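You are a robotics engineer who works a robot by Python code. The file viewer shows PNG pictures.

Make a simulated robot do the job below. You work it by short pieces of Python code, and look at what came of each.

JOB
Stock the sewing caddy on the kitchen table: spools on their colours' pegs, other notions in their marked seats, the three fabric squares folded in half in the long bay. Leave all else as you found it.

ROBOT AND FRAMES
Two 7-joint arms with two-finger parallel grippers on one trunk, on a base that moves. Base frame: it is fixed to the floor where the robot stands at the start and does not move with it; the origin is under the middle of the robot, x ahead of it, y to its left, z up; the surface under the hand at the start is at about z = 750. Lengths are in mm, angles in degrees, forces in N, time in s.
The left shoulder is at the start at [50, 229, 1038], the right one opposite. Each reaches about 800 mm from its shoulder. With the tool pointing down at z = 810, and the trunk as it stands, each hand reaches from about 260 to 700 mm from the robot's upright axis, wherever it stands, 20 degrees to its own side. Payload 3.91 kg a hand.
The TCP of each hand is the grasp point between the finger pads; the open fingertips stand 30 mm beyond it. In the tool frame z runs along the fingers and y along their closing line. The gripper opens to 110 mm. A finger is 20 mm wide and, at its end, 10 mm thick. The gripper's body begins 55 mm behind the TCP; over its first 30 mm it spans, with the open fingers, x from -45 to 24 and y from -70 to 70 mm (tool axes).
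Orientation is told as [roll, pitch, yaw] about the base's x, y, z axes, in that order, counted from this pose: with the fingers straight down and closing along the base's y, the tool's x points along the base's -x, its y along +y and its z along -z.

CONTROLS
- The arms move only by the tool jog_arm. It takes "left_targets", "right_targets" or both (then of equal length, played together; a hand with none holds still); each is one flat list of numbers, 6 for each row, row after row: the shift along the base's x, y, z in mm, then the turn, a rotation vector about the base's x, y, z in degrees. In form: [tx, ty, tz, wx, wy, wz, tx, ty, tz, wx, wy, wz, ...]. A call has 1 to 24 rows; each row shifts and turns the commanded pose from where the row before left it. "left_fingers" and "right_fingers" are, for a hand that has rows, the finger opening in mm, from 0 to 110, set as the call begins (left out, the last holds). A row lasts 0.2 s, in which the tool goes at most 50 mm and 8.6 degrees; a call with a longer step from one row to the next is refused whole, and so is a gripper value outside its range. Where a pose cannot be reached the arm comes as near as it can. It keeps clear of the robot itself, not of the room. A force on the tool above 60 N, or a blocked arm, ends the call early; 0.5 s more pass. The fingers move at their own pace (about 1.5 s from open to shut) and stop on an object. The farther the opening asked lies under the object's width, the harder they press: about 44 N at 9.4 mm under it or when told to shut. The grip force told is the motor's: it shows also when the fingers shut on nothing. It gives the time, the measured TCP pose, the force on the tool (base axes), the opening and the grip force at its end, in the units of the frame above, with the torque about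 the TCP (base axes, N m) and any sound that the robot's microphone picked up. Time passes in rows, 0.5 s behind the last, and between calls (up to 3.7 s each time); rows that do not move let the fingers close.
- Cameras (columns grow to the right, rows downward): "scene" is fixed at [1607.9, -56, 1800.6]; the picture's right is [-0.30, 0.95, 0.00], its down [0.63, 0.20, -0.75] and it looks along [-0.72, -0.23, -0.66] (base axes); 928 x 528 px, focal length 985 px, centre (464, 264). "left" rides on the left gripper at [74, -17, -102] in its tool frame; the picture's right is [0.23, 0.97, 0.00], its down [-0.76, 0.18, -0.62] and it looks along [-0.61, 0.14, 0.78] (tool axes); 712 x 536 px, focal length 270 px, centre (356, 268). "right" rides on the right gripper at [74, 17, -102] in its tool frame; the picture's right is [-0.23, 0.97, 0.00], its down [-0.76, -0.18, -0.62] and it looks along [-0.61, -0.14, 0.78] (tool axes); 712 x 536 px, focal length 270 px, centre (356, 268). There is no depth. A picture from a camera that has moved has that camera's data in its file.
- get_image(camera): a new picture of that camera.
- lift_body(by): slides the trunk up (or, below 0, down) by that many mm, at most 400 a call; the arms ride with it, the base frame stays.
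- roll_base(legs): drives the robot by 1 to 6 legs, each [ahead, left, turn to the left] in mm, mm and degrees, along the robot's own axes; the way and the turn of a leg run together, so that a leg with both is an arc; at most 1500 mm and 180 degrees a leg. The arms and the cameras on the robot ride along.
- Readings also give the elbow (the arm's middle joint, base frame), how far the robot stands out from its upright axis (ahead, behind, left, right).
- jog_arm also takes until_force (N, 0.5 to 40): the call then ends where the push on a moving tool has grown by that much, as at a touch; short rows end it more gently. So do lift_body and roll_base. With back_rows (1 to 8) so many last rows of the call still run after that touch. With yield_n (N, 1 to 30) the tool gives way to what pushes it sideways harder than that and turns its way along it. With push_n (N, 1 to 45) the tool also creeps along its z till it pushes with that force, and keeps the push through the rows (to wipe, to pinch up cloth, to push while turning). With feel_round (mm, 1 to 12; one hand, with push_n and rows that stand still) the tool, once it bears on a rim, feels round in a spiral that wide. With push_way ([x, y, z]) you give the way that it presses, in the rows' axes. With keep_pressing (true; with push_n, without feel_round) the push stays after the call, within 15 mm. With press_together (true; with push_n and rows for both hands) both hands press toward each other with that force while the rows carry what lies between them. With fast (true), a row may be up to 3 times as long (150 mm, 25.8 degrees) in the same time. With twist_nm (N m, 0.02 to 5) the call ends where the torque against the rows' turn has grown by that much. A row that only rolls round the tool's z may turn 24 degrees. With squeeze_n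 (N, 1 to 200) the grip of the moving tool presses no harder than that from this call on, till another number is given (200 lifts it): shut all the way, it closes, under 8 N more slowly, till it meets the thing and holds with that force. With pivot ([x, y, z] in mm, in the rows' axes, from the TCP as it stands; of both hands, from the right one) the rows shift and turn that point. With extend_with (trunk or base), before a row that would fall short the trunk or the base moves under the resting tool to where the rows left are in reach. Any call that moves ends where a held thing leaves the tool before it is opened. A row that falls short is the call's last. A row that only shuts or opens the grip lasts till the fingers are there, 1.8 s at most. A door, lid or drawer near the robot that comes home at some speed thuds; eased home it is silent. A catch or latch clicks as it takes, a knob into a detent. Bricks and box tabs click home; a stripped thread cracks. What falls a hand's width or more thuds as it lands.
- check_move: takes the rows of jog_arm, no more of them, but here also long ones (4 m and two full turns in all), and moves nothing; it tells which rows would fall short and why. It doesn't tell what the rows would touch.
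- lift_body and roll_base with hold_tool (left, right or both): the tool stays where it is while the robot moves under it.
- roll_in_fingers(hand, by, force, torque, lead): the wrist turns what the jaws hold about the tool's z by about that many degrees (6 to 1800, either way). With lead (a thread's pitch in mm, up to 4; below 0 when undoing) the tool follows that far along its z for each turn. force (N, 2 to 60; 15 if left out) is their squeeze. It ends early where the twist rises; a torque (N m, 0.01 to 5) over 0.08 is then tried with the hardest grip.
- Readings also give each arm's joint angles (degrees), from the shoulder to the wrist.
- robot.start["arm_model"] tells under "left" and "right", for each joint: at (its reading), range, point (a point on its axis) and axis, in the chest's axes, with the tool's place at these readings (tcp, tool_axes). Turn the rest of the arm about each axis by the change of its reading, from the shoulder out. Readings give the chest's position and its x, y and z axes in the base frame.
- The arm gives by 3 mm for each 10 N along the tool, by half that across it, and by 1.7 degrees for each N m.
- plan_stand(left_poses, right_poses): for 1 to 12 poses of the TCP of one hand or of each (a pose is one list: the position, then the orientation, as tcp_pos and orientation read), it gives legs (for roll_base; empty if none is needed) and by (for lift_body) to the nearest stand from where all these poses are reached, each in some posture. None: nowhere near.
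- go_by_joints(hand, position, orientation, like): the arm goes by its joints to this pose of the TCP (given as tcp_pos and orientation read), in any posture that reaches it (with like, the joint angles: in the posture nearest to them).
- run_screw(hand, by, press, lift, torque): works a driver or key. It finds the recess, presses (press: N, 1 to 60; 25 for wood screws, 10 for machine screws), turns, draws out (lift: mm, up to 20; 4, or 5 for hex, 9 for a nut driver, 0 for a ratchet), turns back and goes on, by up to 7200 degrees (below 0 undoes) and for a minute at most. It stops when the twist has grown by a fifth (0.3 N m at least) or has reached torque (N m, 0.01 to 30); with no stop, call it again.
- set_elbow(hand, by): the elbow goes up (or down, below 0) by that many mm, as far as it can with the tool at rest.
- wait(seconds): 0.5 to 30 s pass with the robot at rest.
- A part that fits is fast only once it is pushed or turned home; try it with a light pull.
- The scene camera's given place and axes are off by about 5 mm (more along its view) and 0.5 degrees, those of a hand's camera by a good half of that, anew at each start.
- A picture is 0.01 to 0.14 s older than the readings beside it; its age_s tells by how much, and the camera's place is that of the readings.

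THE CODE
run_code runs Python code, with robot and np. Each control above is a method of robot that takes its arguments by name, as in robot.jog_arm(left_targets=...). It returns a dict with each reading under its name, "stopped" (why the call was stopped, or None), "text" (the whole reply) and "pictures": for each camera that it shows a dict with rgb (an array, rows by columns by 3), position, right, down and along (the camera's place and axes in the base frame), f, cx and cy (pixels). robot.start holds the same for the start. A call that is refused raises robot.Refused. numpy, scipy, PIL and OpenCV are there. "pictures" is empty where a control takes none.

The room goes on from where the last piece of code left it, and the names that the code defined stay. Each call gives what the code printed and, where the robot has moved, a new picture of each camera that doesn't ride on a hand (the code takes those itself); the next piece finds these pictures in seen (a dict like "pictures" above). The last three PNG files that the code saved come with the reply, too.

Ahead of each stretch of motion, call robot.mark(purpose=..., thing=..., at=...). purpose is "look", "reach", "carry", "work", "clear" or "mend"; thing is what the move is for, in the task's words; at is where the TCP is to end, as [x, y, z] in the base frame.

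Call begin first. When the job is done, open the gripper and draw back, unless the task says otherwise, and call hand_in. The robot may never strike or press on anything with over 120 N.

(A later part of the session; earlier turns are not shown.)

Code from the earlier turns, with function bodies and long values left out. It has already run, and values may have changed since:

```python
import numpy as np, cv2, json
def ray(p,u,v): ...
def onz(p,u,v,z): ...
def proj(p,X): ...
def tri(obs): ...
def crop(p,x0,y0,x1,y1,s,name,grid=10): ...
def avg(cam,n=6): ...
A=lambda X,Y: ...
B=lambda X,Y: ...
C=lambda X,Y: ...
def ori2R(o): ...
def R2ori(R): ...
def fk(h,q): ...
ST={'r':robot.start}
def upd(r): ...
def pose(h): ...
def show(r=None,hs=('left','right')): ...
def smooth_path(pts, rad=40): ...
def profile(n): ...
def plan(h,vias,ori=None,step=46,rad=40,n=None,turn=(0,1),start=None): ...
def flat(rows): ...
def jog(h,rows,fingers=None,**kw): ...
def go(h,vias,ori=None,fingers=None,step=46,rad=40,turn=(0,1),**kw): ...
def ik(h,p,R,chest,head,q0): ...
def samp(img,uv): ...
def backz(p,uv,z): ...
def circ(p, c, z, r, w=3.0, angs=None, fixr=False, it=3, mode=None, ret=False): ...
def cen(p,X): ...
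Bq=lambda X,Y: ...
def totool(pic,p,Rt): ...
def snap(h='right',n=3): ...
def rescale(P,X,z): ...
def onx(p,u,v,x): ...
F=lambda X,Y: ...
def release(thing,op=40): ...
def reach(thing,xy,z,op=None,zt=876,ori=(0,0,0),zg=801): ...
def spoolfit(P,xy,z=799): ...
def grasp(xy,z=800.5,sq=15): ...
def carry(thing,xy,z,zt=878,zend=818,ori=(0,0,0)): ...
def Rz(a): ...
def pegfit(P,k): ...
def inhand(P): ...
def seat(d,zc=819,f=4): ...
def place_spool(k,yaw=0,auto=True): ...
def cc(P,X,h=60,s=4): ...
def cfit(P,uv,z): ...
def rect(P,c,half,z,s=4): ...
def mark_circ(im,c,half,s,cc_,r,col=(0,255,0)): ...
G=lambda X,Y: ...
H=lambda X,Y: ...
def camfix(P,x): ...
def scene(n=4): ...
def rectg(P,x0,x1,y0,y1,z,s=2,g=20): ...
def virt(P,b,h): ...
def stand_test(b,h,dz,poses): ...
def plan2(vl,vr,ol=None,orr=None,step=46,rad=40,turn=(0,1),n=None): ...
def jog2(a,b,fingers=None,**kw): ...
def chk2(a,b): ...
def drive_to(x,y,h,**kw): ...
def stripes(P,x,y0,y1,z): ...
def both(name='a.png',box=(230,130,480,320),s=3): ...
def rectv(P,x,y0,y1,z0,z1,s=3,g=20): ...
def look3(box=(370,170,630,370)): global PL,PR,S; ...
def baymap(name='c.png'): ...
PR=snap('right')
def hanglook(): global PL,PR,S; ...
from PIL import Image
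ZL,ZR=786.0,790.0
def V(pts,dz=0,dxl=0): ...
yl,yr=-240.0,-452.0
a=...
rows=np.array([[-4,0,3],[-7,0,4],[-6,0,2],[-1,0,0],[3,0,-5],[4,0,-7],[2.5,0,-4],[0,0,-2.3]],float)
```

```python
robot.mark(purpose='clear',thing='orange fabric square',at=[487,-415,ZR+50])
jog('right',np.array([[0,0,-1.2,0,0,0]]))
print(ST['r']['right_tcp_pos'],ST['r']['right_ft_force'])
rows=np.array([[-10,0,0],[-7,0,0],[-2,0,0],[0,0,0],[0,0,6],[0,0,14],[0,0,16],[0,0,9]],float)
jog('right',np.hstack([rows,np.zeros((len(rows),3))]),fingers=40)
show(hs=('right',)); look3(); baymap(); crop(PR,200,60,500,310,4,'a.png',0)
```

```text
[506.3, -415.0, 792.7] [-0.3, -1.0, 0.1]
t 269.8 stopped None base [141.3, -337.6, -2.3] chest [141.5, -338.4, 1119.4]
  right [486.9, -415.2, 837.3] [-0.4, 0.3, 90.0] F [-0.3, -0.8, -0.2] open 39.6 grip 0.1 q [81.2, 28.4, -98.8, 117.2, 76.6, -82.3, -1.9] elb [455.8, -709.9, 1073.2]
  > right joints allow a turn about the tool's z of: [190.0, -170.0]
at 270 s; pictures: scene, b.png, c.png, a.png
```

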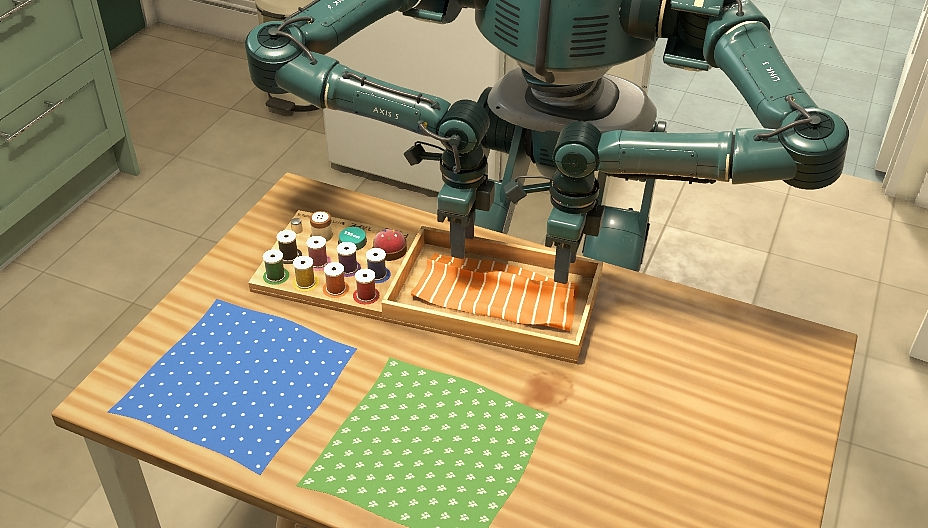

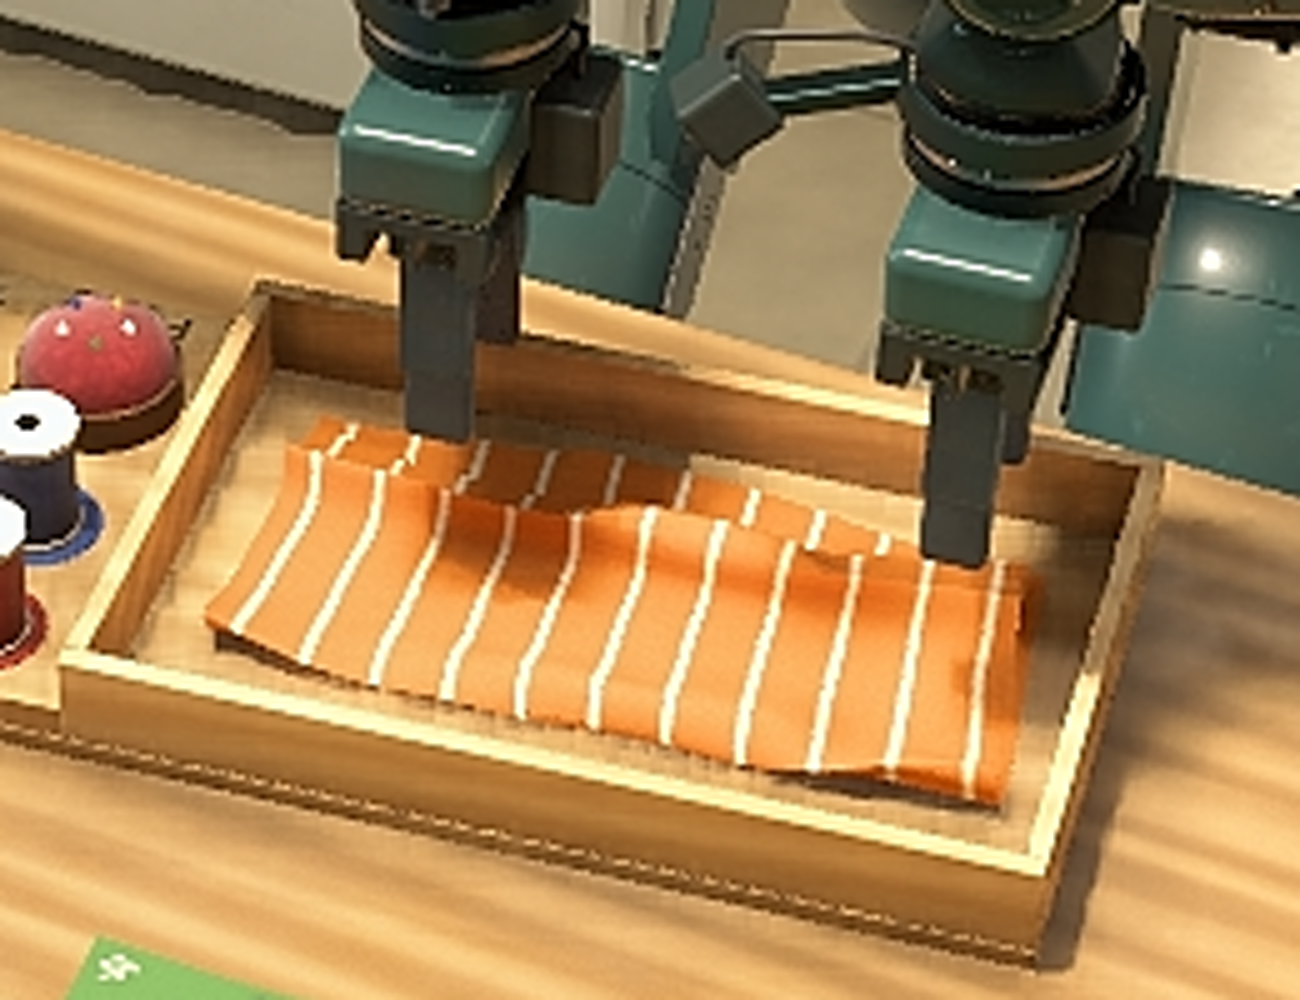

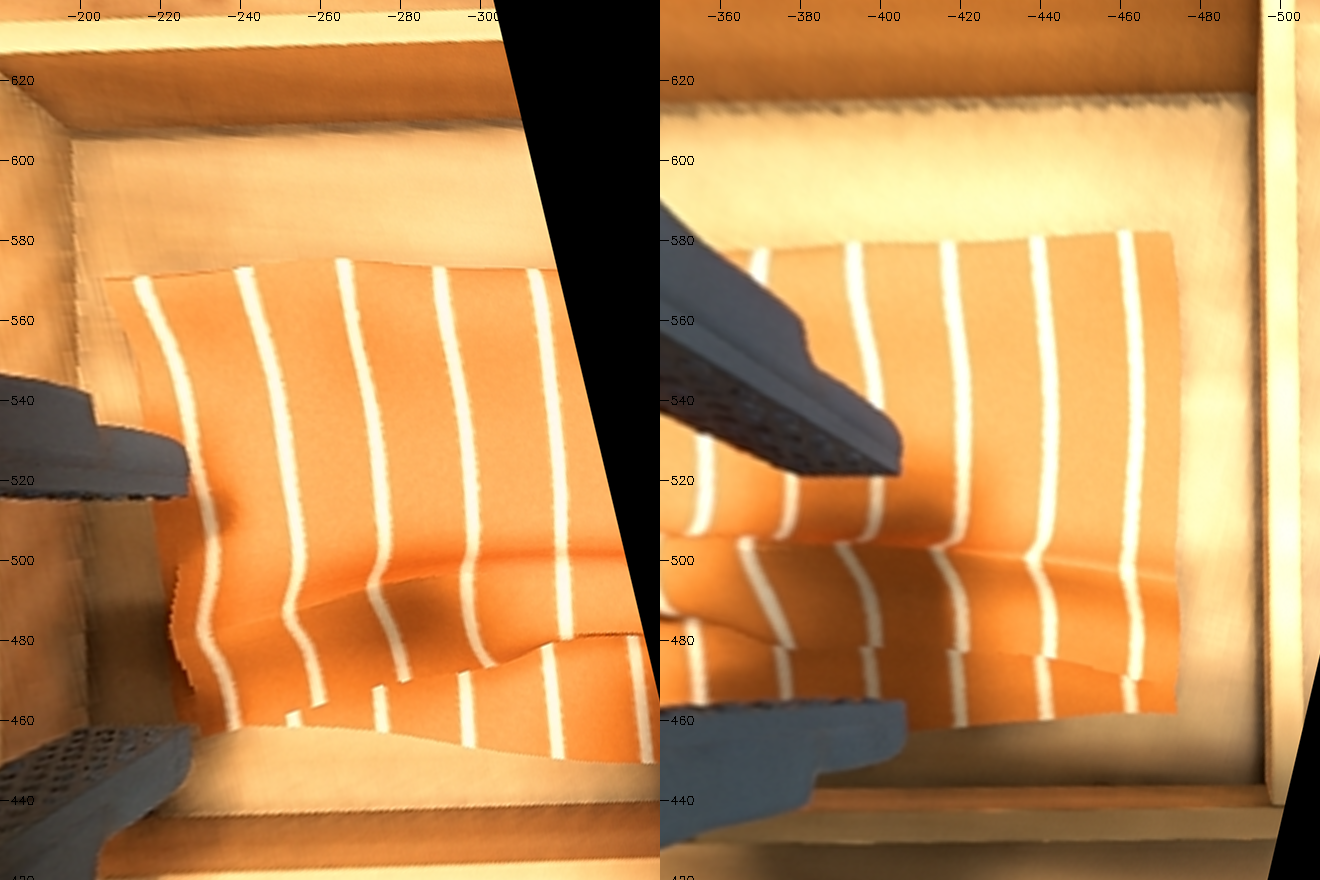

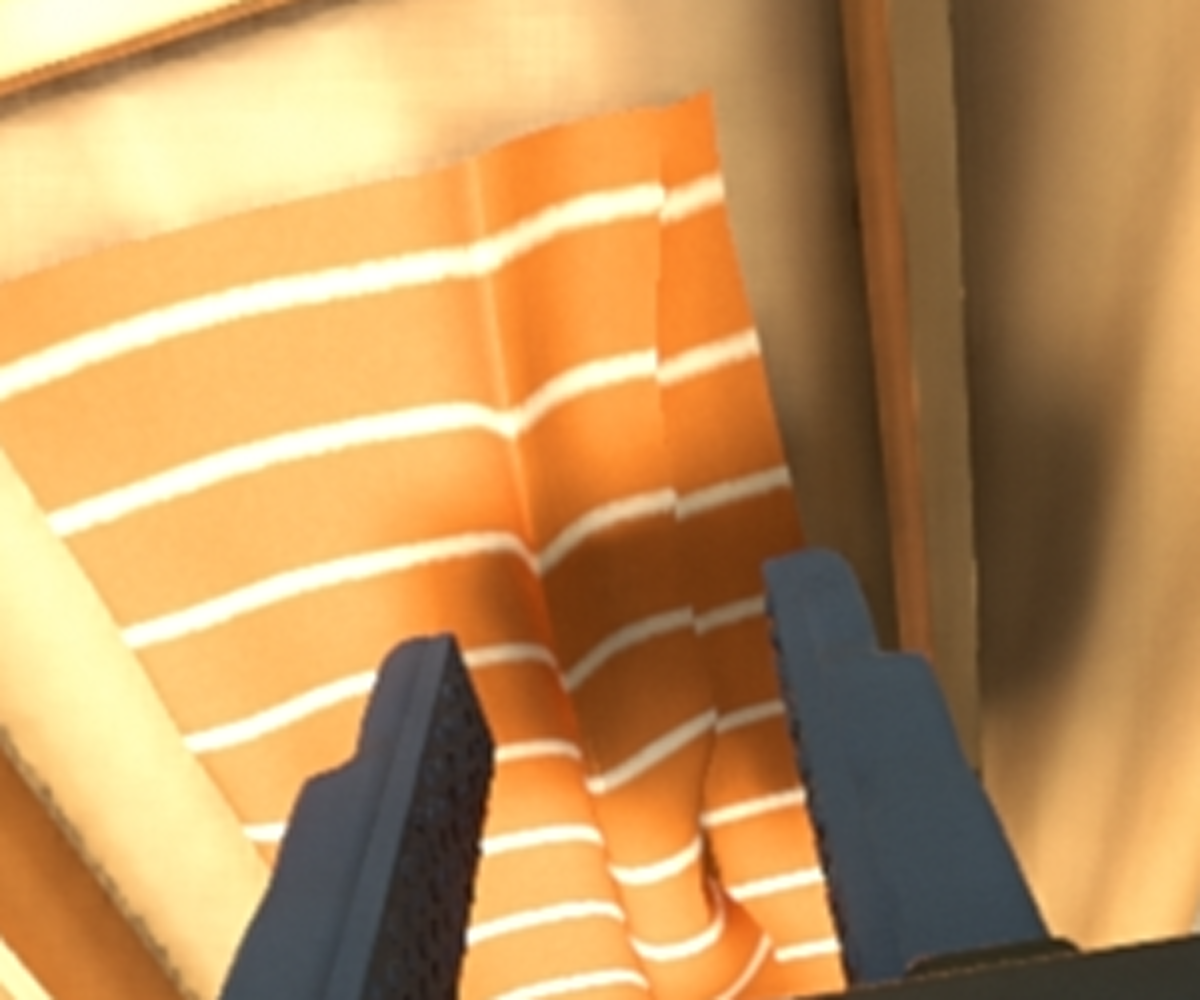

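```python
GL,GR=777.5,783.5
vl=[[530,-241,868],[690,-246,868],[749,-247,GL+45]]
vr=[[525,-417,872],[680,-426,872],[735,-428,GR+45]]
a,b=plan2(vl,vr,[0,0,82],[0,0,82],step=44,rad=40)
print(len(a),chk2(a,b))
robot.mark(purpose='reach',thing='green fabric square',at=[735,-428,GR])
jog2(a,b,fingers=38); show()
PL=snap('left'); PR=snap('right'); S=scene()
Image.fromarray(np.hstack([rectg(PL,660,820,-330,-180,750,4),rectg(PR,660,820,-500,-350,757,4)])).save('a.png')
Image.fromarray(rectg(S,420,640,-510,-180,770,3.5)).save('b.png')
```

```text
9 every row is in reach
t 272.1 stopped None base [141.3, -337.6, -2.3] chest [141.8, -338.5, 1120.0]
  left [749.3, -247.1, 822.8] [-0.1, 0.1, 82.0] F [0.1, -0.2, 0.4] open 39.6 grip 0.0 q [80.6, 11.7, -93.8, 47.1, -92.9, 79.5, -59.8] elb [504.9, -79.9, 1068.0]
  right [735.1, -427.6, 828.4] [0.1, -0.2, 82.4] F [-0.3, -1.0, 0.2] open 39.6 grip 0.0 q [80.6, 5.7, -92.8, 44.8, 86.2, -80.6, -45.0] elb [487.9, -591.9, 1068.0]
  > left joints allow a turn about the tool's z of: [110.0, -230.0]
  > right joints allow a turn about the tool's z of: [210.0, -120.0]
at 272 s; pictures: scene, a.png, b.png
```

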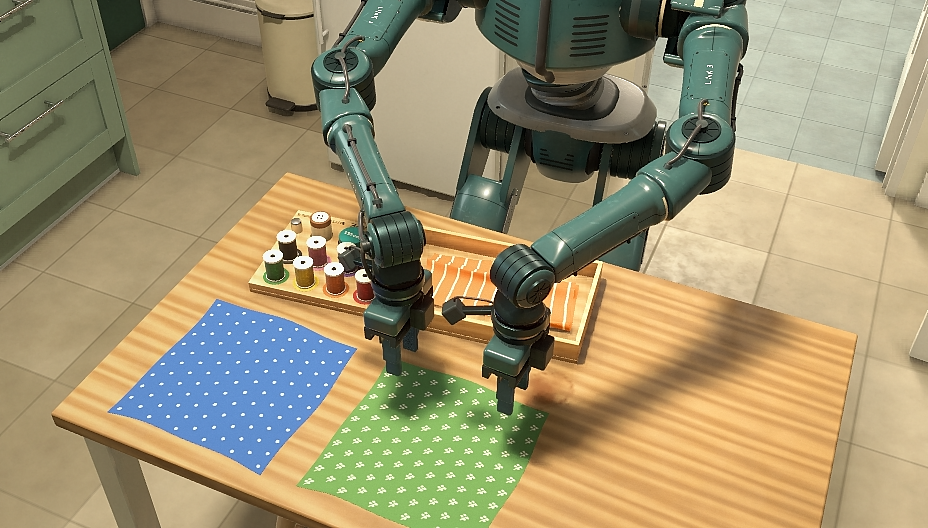

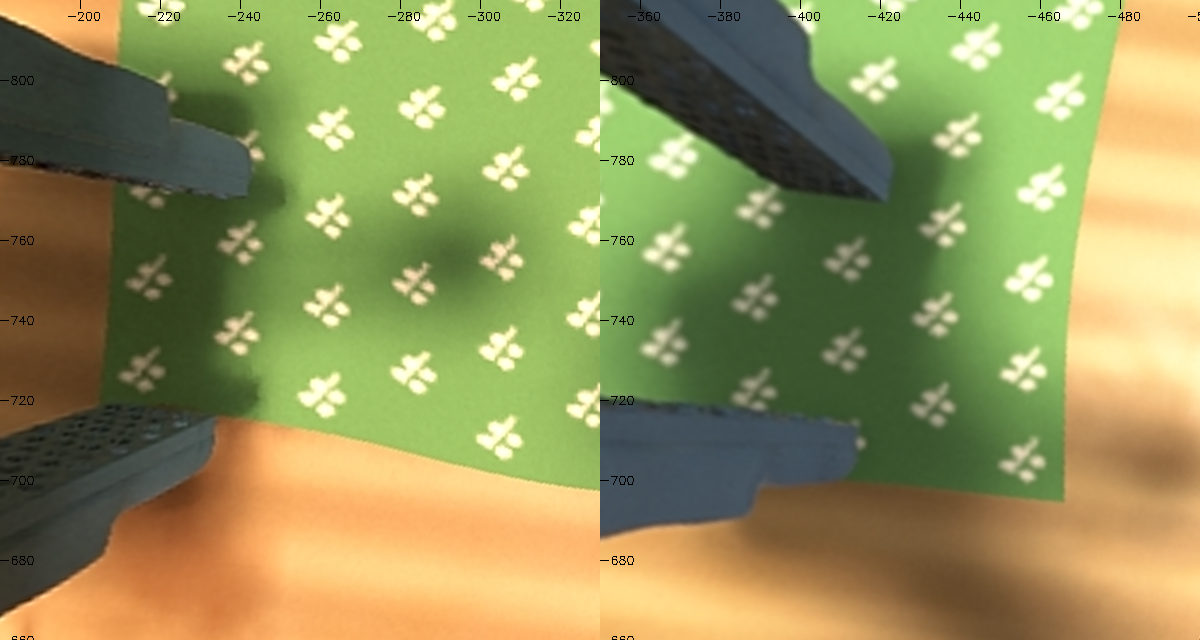

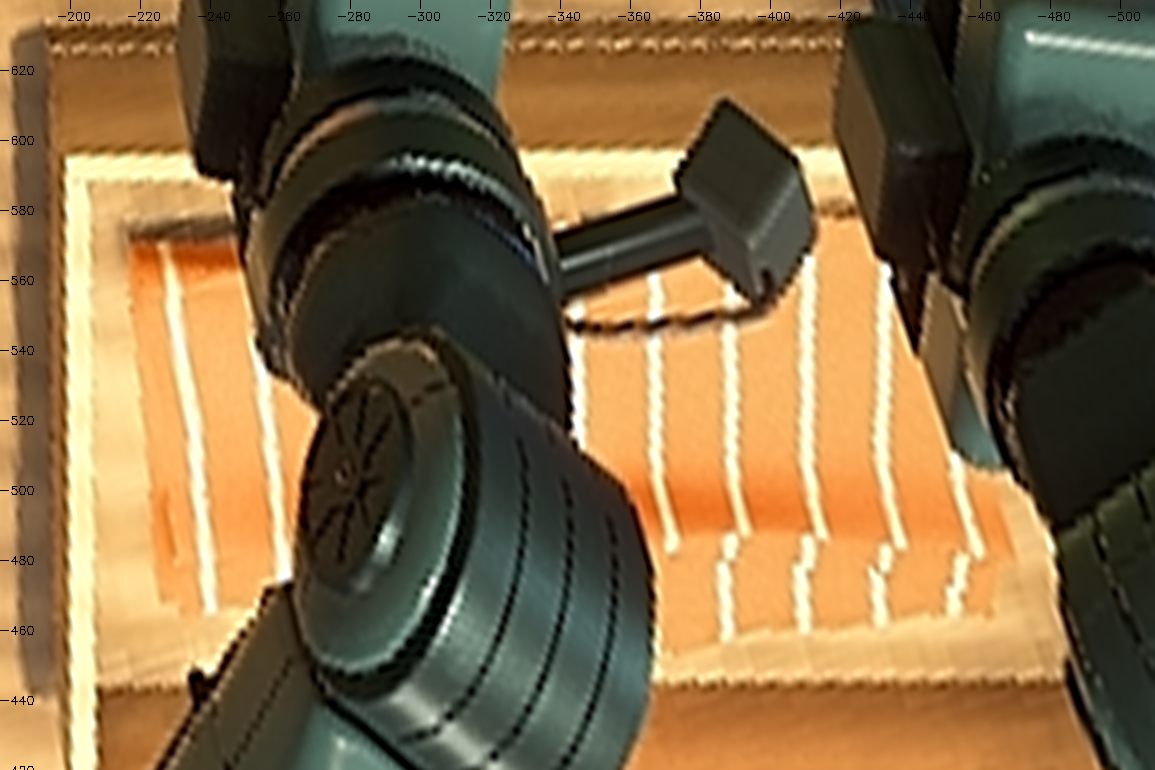

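```python
a,b=plan2([[749.5,-246,GL+3]],[[735,-427.5,GR+3]],[0,0,82],[0,0,82],step=22)
jog2(a,b)
show()
try:
    jog2(np.zeros((5,6)),np.zeros((5,6)),push_n=7)
except robot.Refused as e:
    print('refused',e)
show()
PL=snap('left'); PR=snap('right')
Image.fromarray(np.hstack([rectg(PL,660,820,-330,-180,750,4),rectg(PR,660,820,-500,-350,757,4)])).save('a.png')
```

```text
t 272.9 stopped None base [141.3, -337.6, -2.3] chest [141.8, -338.5, 1120.0]
  left [748.9, -245.7, 779.7] [-0.1, 0.0, 82.0] F [-0.1, 0.5, 0.1] open 39.6 grip 0.0 q [76.5, 9.4, -94.7, 42.0, -93.9, 75.4, -62.1] elb [501.8, -91.9, 1046.0]
  right [735.0, -427.4, 787.1] [0.0, -0.2, 81.9] F [-0.5, -0.7, 0.0] open 39.6 grip 0.1 q [76.4, 3.4, -93.1, 39.5, 84.3, -77.0, -47.0] elb [484.1, -578.8, 1046.0]
  > left joints allow a turn about the tool's z of: [110.0, -230.0]
  > right joints allow a turn about the tool's z of: [220.0, -120.0]
t 274.0 stopped None base [141.3, -337.6, -2.3] chest [140.2, -338.3, 1120.0]
  left [748.4, -246.0, 777.5] [0.0, -0.1, 82.0] F [-1.0, 0.9, 6.7] open 36.0 grip 0.6 q [76.2, 8.8, -94.7, 40.6, -93.9, 75.4, -62.9] elb [501.0, -96.1, 1044.1]
  right [736.0, -427.6, 783.9] [-0.2, 0.1, 81.9] F [-0.9, -1.8, 7.7] open 36.5 grip 0.1 q [76.0, 2.5, -93.0, 37.7, 84.0, -76.7, -47.7] elb [484.0, -574.0, 1044.1]
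  > left joints allow a turn about the tool's z of: [110.0, -230.0]
  > right joints allow a turn about the tool's z of: [220.0, -120.0]
at 274 s; pictures: scene, a.png
```

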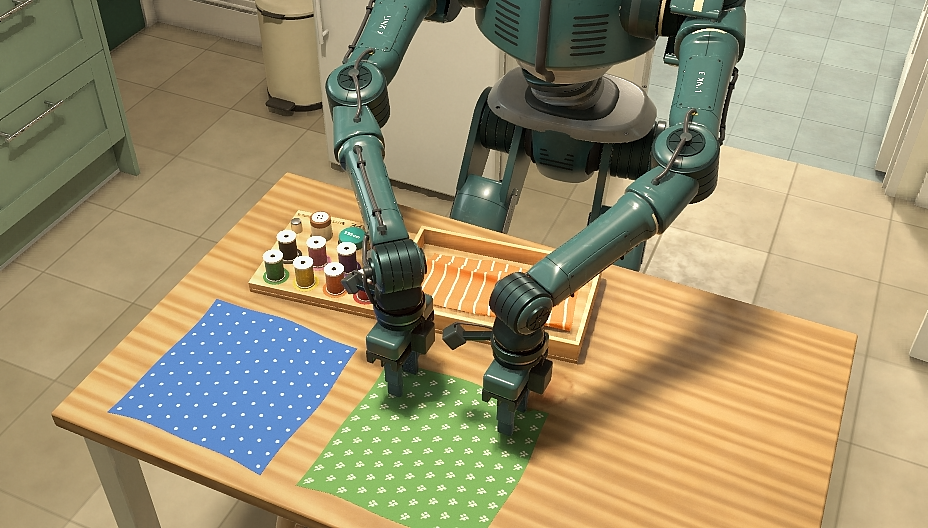

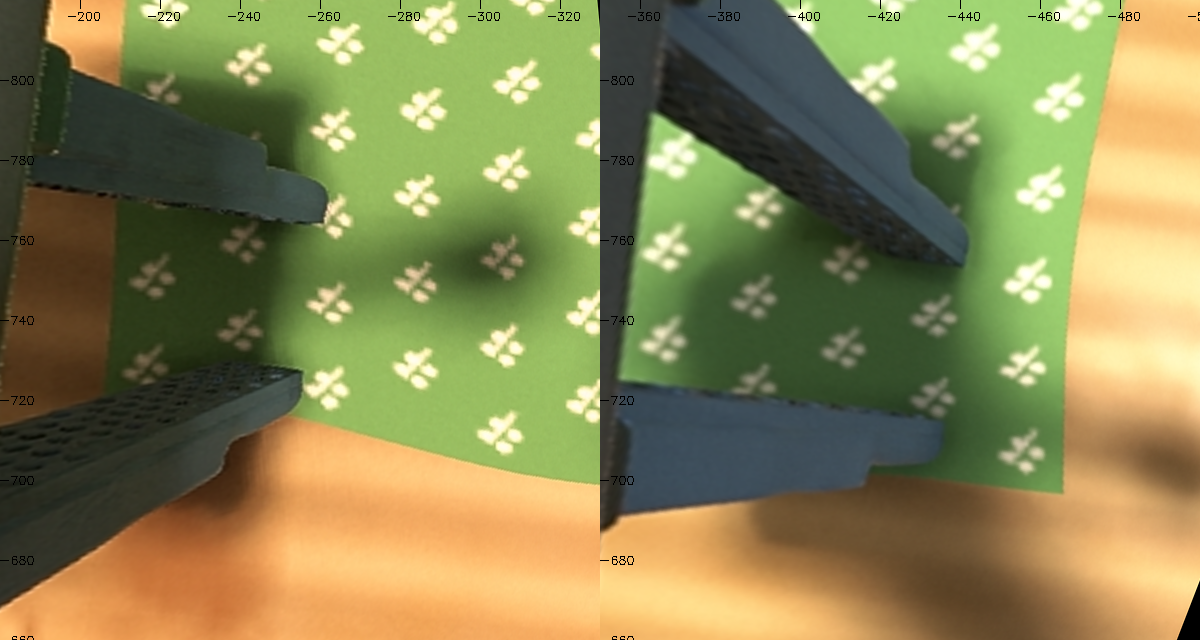

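```python
jog2(np.zeros((4,6)),np.zeros((4,6)),fingers=0,push_n=7)
show()
PL=snap('left'); PR=snap('right')
Image.fromarray(np.hstack([rectg(PL,660,820,-330,-180,750,4),rectg(PR,660,820,-500,-350,757,4)])).save('a.png')
Image.fromarray(np.hstack([PL['rgb'][:380],PR['rgb'][:380]])).save('b.png')
```

```text
t 280.0 stopped None base [141.3, -337.6, -2.3] chest [140.2, -338.2, 1119.9]
  left [749.2, -246.9, 777.5] [-0.1, -0.1, 81.7] F [0.6, 0.0, 5.3] open 1.9 grip 8.3 q [76.2, 8.5, -94.8, 40.4, -94.0, 75.3, -63.1] elb [501.0, -97.0, 1043.9]
  right [735.4, -426.5, 783.9] [0.1, 0.0, 81.9] F [-1.9, -0.7, 7.8] open 1.7 grip 44.5 q [75.9, 2.3, -92.6, 37.5, 83.9, -77.0, -47.9] elb [484.2, -573.1, 1042.8]
  > left joints allow a turn about the tool's z of: [110.0, -230.0]
  > right joints allow a turn about the tool's z of: [220.0, -120.0]
at 280 s; pictures: scene, a.png, b.png
```

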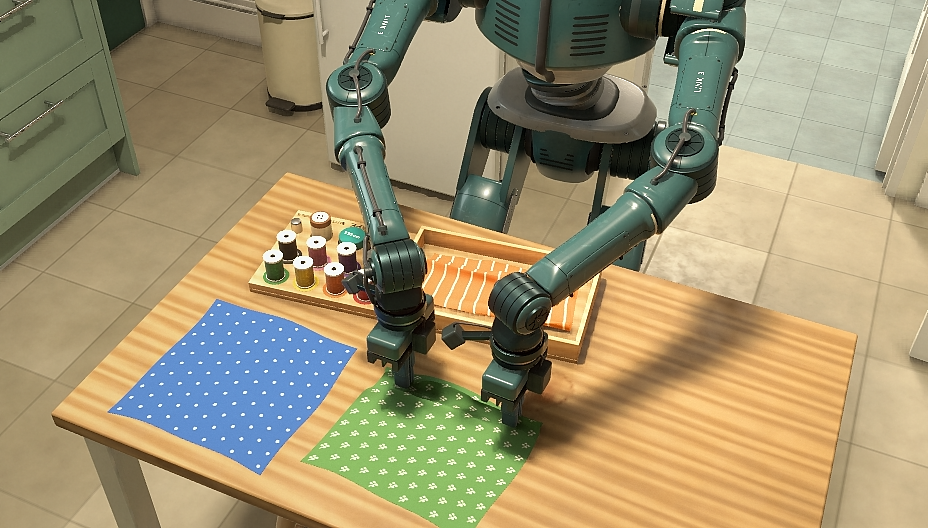

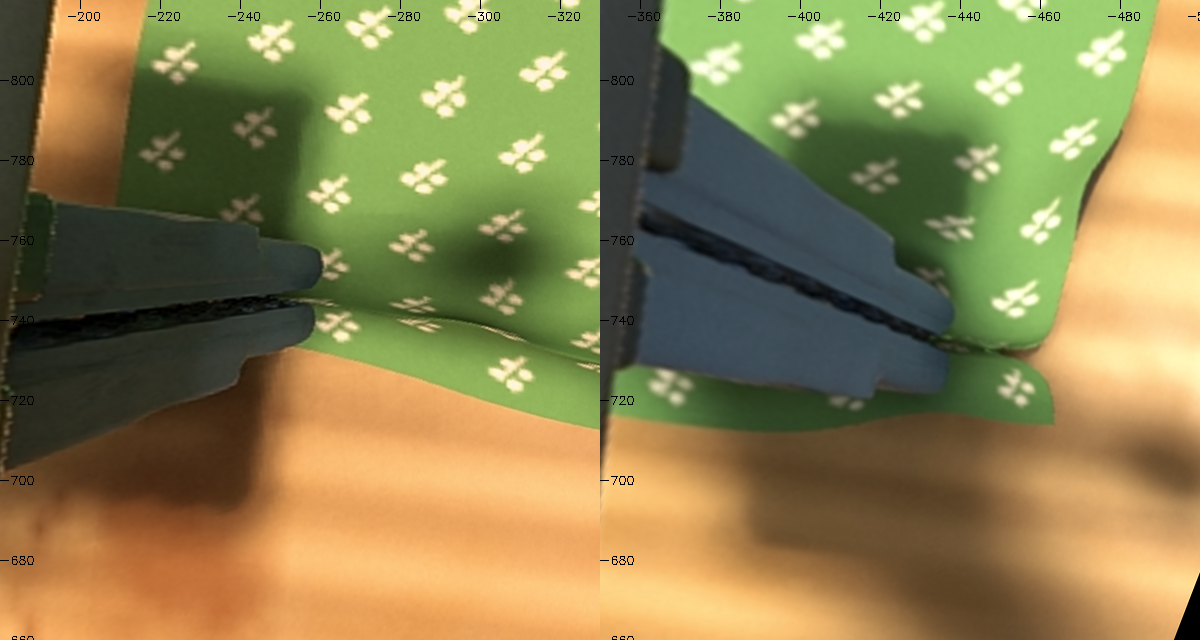

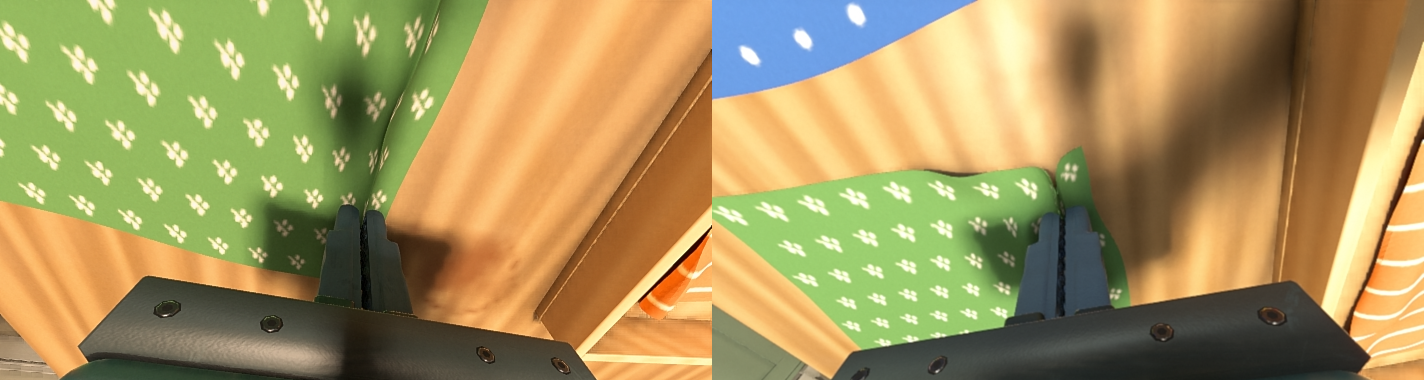

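```python
yl,yr=-255.5,-435.5
vl=[[742,-248,850],[700,-250,1052],[560,-254,1052],[410,yl,1040]]
vr=[[729,-428,856],[690,-430,1056],[556,-434,1056],[410,yr,1044]]
a,b=plan2(vl,vr,[0,0,90],[0,0,90],step=32,rad=50,turn=(0.35,0.95))
print(len(a),chk2(a,b))
pa=np.cumsum(a[:,:3],0)+pose('left')[0]; pb=np.cumsum(b[:,:3],0)+pose('right')[0]
print(np.round(np.hstack([pa,pb,np.linalg.norm(pa-pb,axis=1)[:,None]]),1))
```

```text
20 every row is in reach
[[ 748.1 -247.1  788.2  734.5 -426.7  794.4  180.3]
 [ 746.  -247.4  809.7  732.6 -427.2  815.4  180.4]
 [ 742.3 -247.8  840.3  729.4 -427.7  845.3  180.4]
 [ 737.3 -248.2  870.7  724.9 -428.1  875.   180.4]
 [ 731.4 -248.5  901.   719.5 -428.5  904.6  180.4]
 [ 725.1 -248.8  931.2  713.8 -428.8  934.2  180.4]
 [ 718.8 -249.1  961.4  708.  -429.1  963.7  180.3]
 [ 712.6 -249.4  991.6  702.2 -429.4  993.3  180.3]
 [ 704.2 -249.8 1021.1  695.  -429.7 1022.4  180.2]
 [ 684.1 -250.4 1043.8  676.9 -430.3 1046.   180.1]
 [ 654.6 -251.3 1051.8  648.8 -431.2 1055.6  180.1]
 [ 623.8 -252.2 1052.   618.7 -432.1 1056.   180.1]
 [ 593.  -253.  1051.9  588.6 -433.  1055.9  180.1]
 [ 562.2 -253.7 1051.1  558.5 -433.7 1055.1  180.1]
 [ 531.4 -254.2 1049.5  528.5 -434.2 1053.5  180.1]
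 [ 500.7 -254.6 1047.3  498.5 -434.6 1051.3  180.1]
 [ 469.9 -254.9 1044.8  468.5 -434.9 1048.8  180. ]
 [ 439.2 -255.2 1042.3  438.5 -435.2 1046.3  180. ]
 [ 419.2 -255.4 1040.7  419.  -435.4 1044.7  180. ]
 [ 410.  -255.5 1040.   410.  -435.5 1044.   180. ]]
at 280 s; pictures: scene
```

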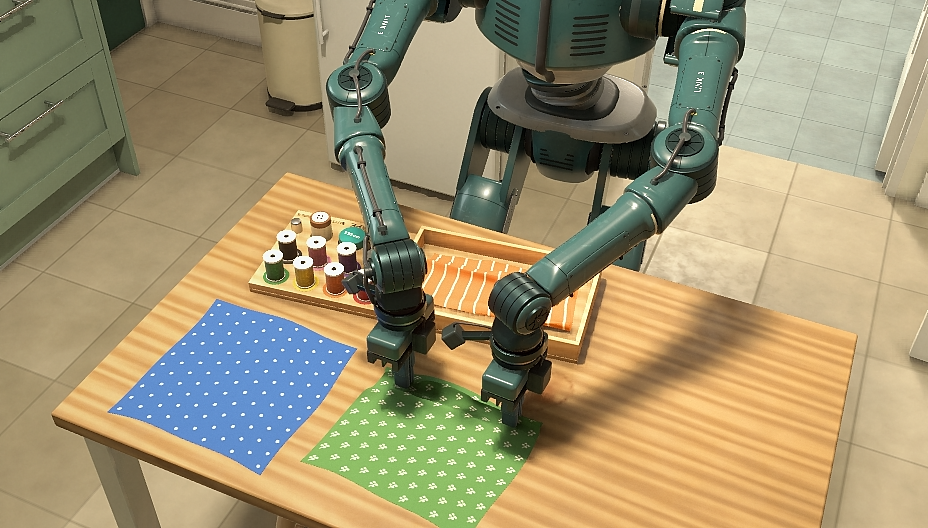

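```python
r=upd(robot.wait(seconds=0.5)); print(r['left_opening'],r['left_gripper_force'],r['right_opening'],r['right_gripper_force'])
if r['left_gripper_force']>25 and r['left_opening']>1.0:
    a,b=plan2(vl,vr,[0,0,90],[0,0,90],step=32,rad=50,turn=(0.35,0.95))
    robot.mark(purpose='carry',thing='green fabric square',at=[410,yr,1044])
    jog2(a,b); show(); hanglook()
```

```text
1.9 8.4 1.7 44.0
at 280 s; pictures: scene
```

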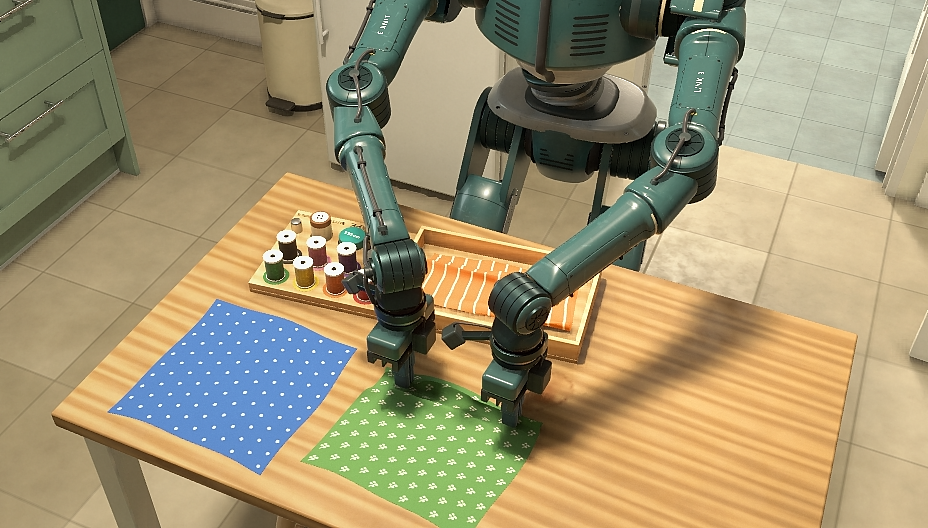

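```python
a,b=plan2(vl,vr,[0,0,90],[0,0,90],step=32,rad=50,turn=(0.35,0.95))
robot.mark(purpose='carry',thing='green fabric square',at=[410,yr,1044])
jog2(a,b); show(); hanglook()
```

```text
t 284.8 stopped None base [141.3, -337.6, -2.3] chest [141.6, -338.5, 1120.0]
  left [409.9, -256.3, 1035.9] [-0.1, 0.9, 90.0] F [0.2, -9.4, 0.1] open 1.9 grip 8.7 q [104.9, 35.1, -79.1, 134.3, -67.9, 94.2, 13.5] elb [460.9, 41.1, 1191.9]
  right [409.6, -434.4, 1039.8] [-0.3, -0.7, 89.6] F [-0.2, 9.1, -0.2] open 1.7 grip 43.9 q [104.4, 33.4, -78.4, 132.2, 111.7, -95.4, 9.3] elb [437.0, -733.0, 1191.0]
  > left joints allow a turn about the tool's z of: [190.0, -200.0]
  > right joints allow a turn about the tool's z of: [210.0, -180.0]
at 287 s; pictures: scene, a.png, b.png
```

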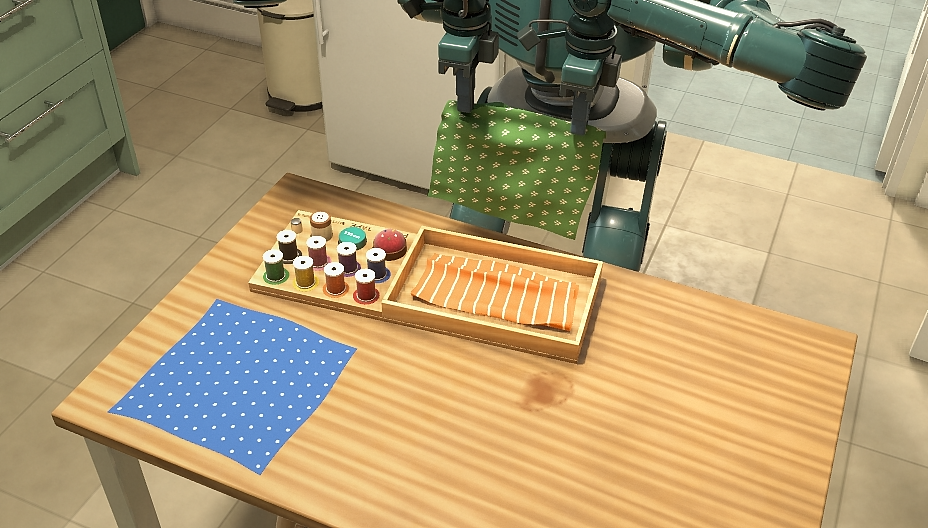

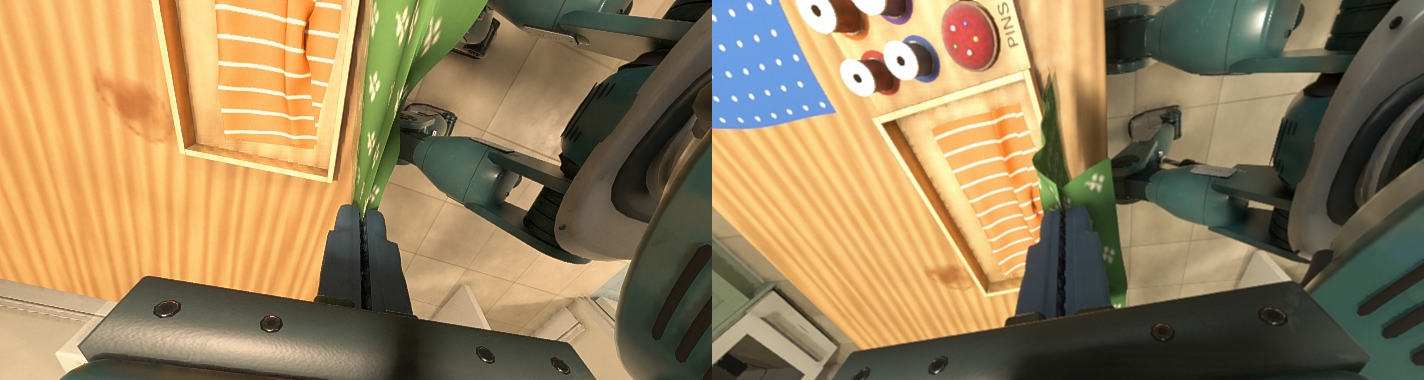

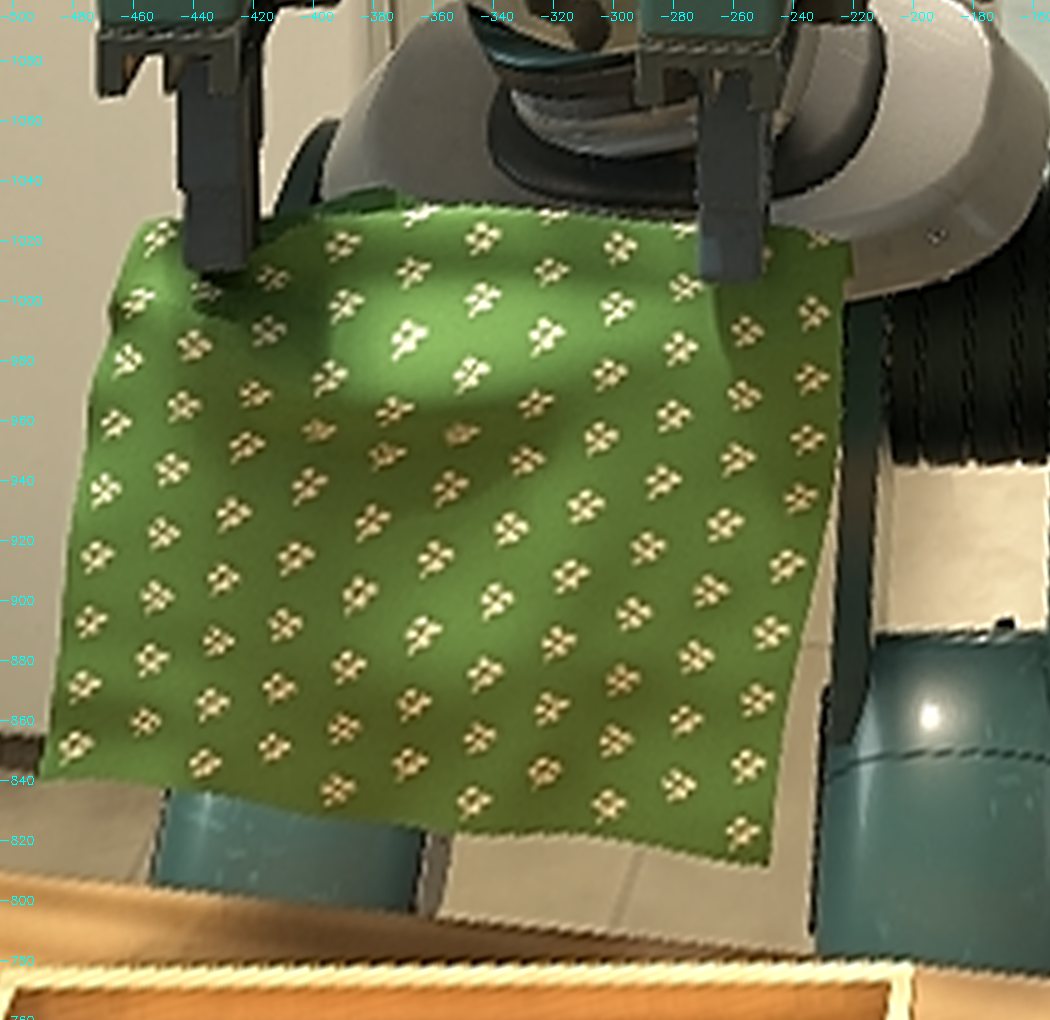

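```python
crop(PR,260,50,480,330,4,'a.png',0)
crop(PL,300,0,520,250,4,'b.png',0)
crop(S,420,70,620,250,6,'c.png',0)
print(ST['r']['text'])
```

```text
time_s: 284.8
left_tcp_pos: [409.9, -256.3, 1035.9]
left_orientation: [-0.1, 0.9, 90.0]
left_ft_force: [0.2, -9.4, 0.1]
left_ft_torque: [-0.35, 0.05, 0.0]
left_opening: 1.9
left_gripper_force: 8.7
left_joint angles: [104.9, 35.1, -79.1, 134.3, -67.9, 94.2, 13.5]
left_elbow: [460.9, 41.1, 1191.9]
right_tcp_pos: [409.6, -434.4, 1039.8]
right_orientation: [-0.3, -0.7, 89.6]
right_ft_force: [-0.2, 9.1, -0.2]
right_ft_torque: [0.43, -0.03, -0.01]
right_opening: 1.7
right_gripper_force: 43.9
right_joint angles: [104.4, 33.4, -78.4, 132.2, 111.7, -95.4, 9.3]
right_elbow: [437.0, -733.0, 1191.0]
left joints allow a turn about the tool's z of: [190.0, -200.0]
right joints allow a turn about the tool's z of: [210.0, -180.0]
trunk travel left (down, up): [-340.0, 163.0]
robot x, y, heading: [141.3, -337.6, -2.3]
stands out: [380.0, 300.0, 450.0, 440.0]
chest position: [141.6, -338.5, 1120.0]
chest axes: [[0.9993, -0.0387, 0.0001], [0.0387, 0.9993, 0.0], [-0.0001, 0.0, 1.0]]
at 287 s; pictures: a.png, b.png, c.png
```

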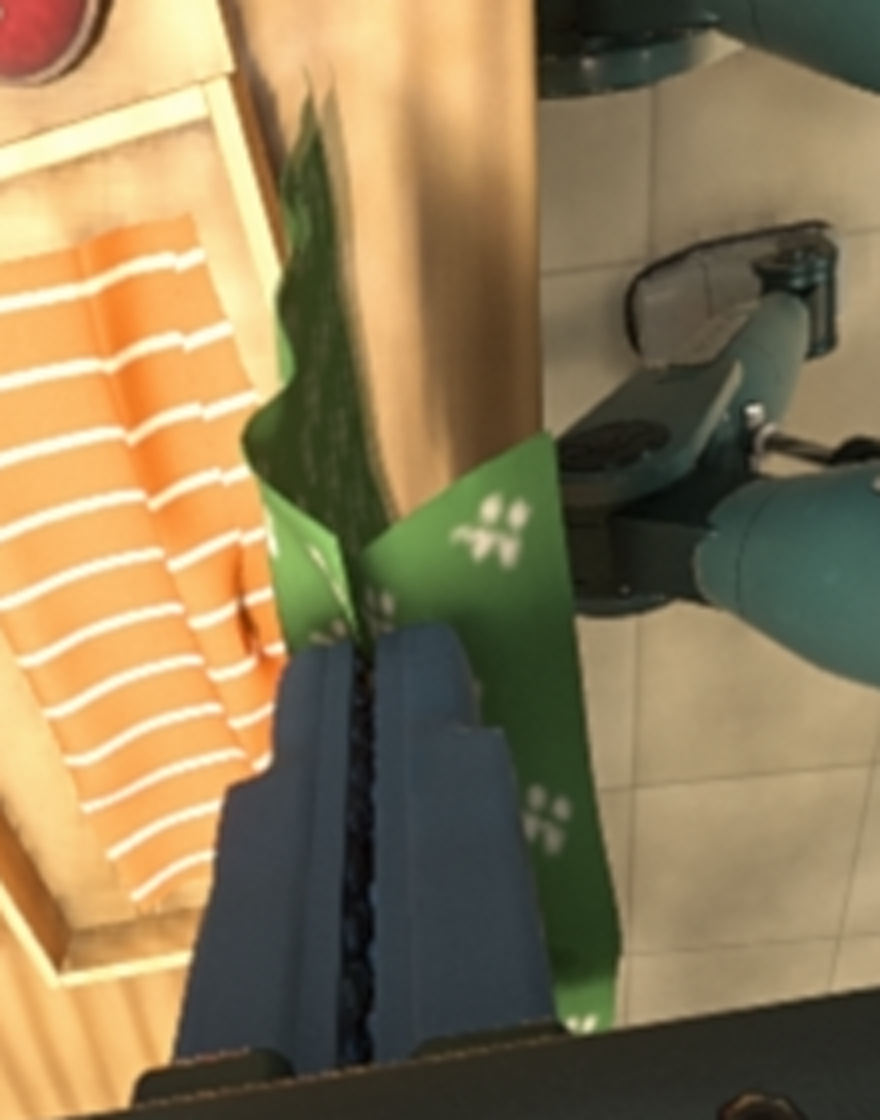

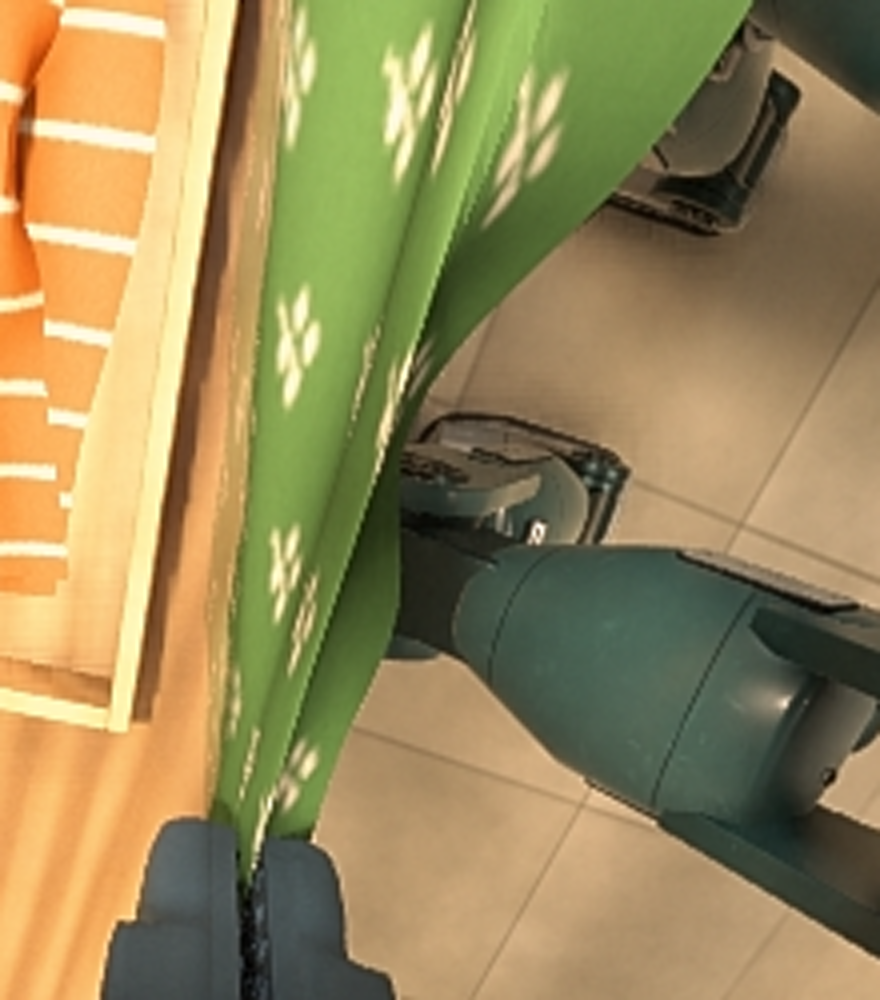

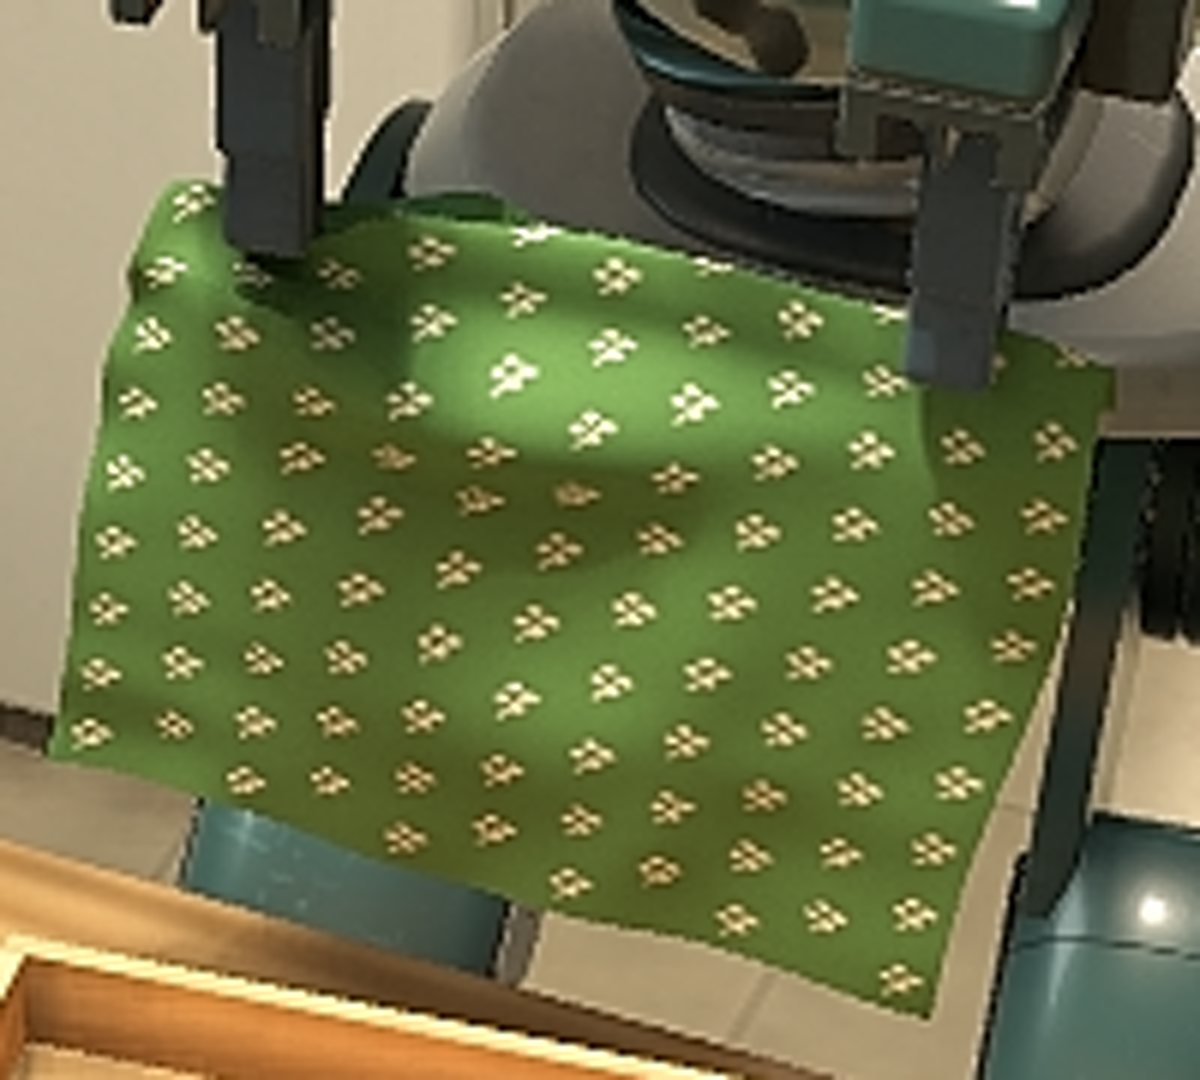

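```python
robot.mark(purpose='carry',thing='green fabric square',at=[410,-430,1040])
a=np.array([[0,-1,0,0,0,0],[0,-0.5,0,0,0,0]],float); b=np.array([[0,3.5,0,0,0,0],[0,2,0,0,0,0]],float)
jog2(a,b); show(); hanglook(); crop(PR,260,50,480,330,4,'c.png',0)
```

```text
t 287.4 stopped None base [141.3, -337.6, -2.3] chest [141.6, -338.5, 1120.0]
  left [409.7, -256.1, 1036.1] [0.1, 0.5, 90.0] F [0.1, -3.6, -0.1] open 1.9 grip 8.0 q [105.0, 34.9, -79.2, 134.1, -67.7, 94.5, 13.6] elb [461.9, 38.9, 1191.9]
  right [409.0, -431.0, 1039.7] [-0.2, -0.1, 89.7] F [-0.5, 3.0, -0.1] open 1.7 grip 43.9 q [104.5, 32.3, -78.6, 131.7, 111.8, -95.6, 9.9] elb [439.8, -728.0, 1191.8]
  > left joints allow a turn about the tool's z of: [190.0, -200.0]
  > right joints allow a turn about the tool's z of: [210.0, -180.0]
at 288 s; pictures: scene, a.png, b.png, c.png
```

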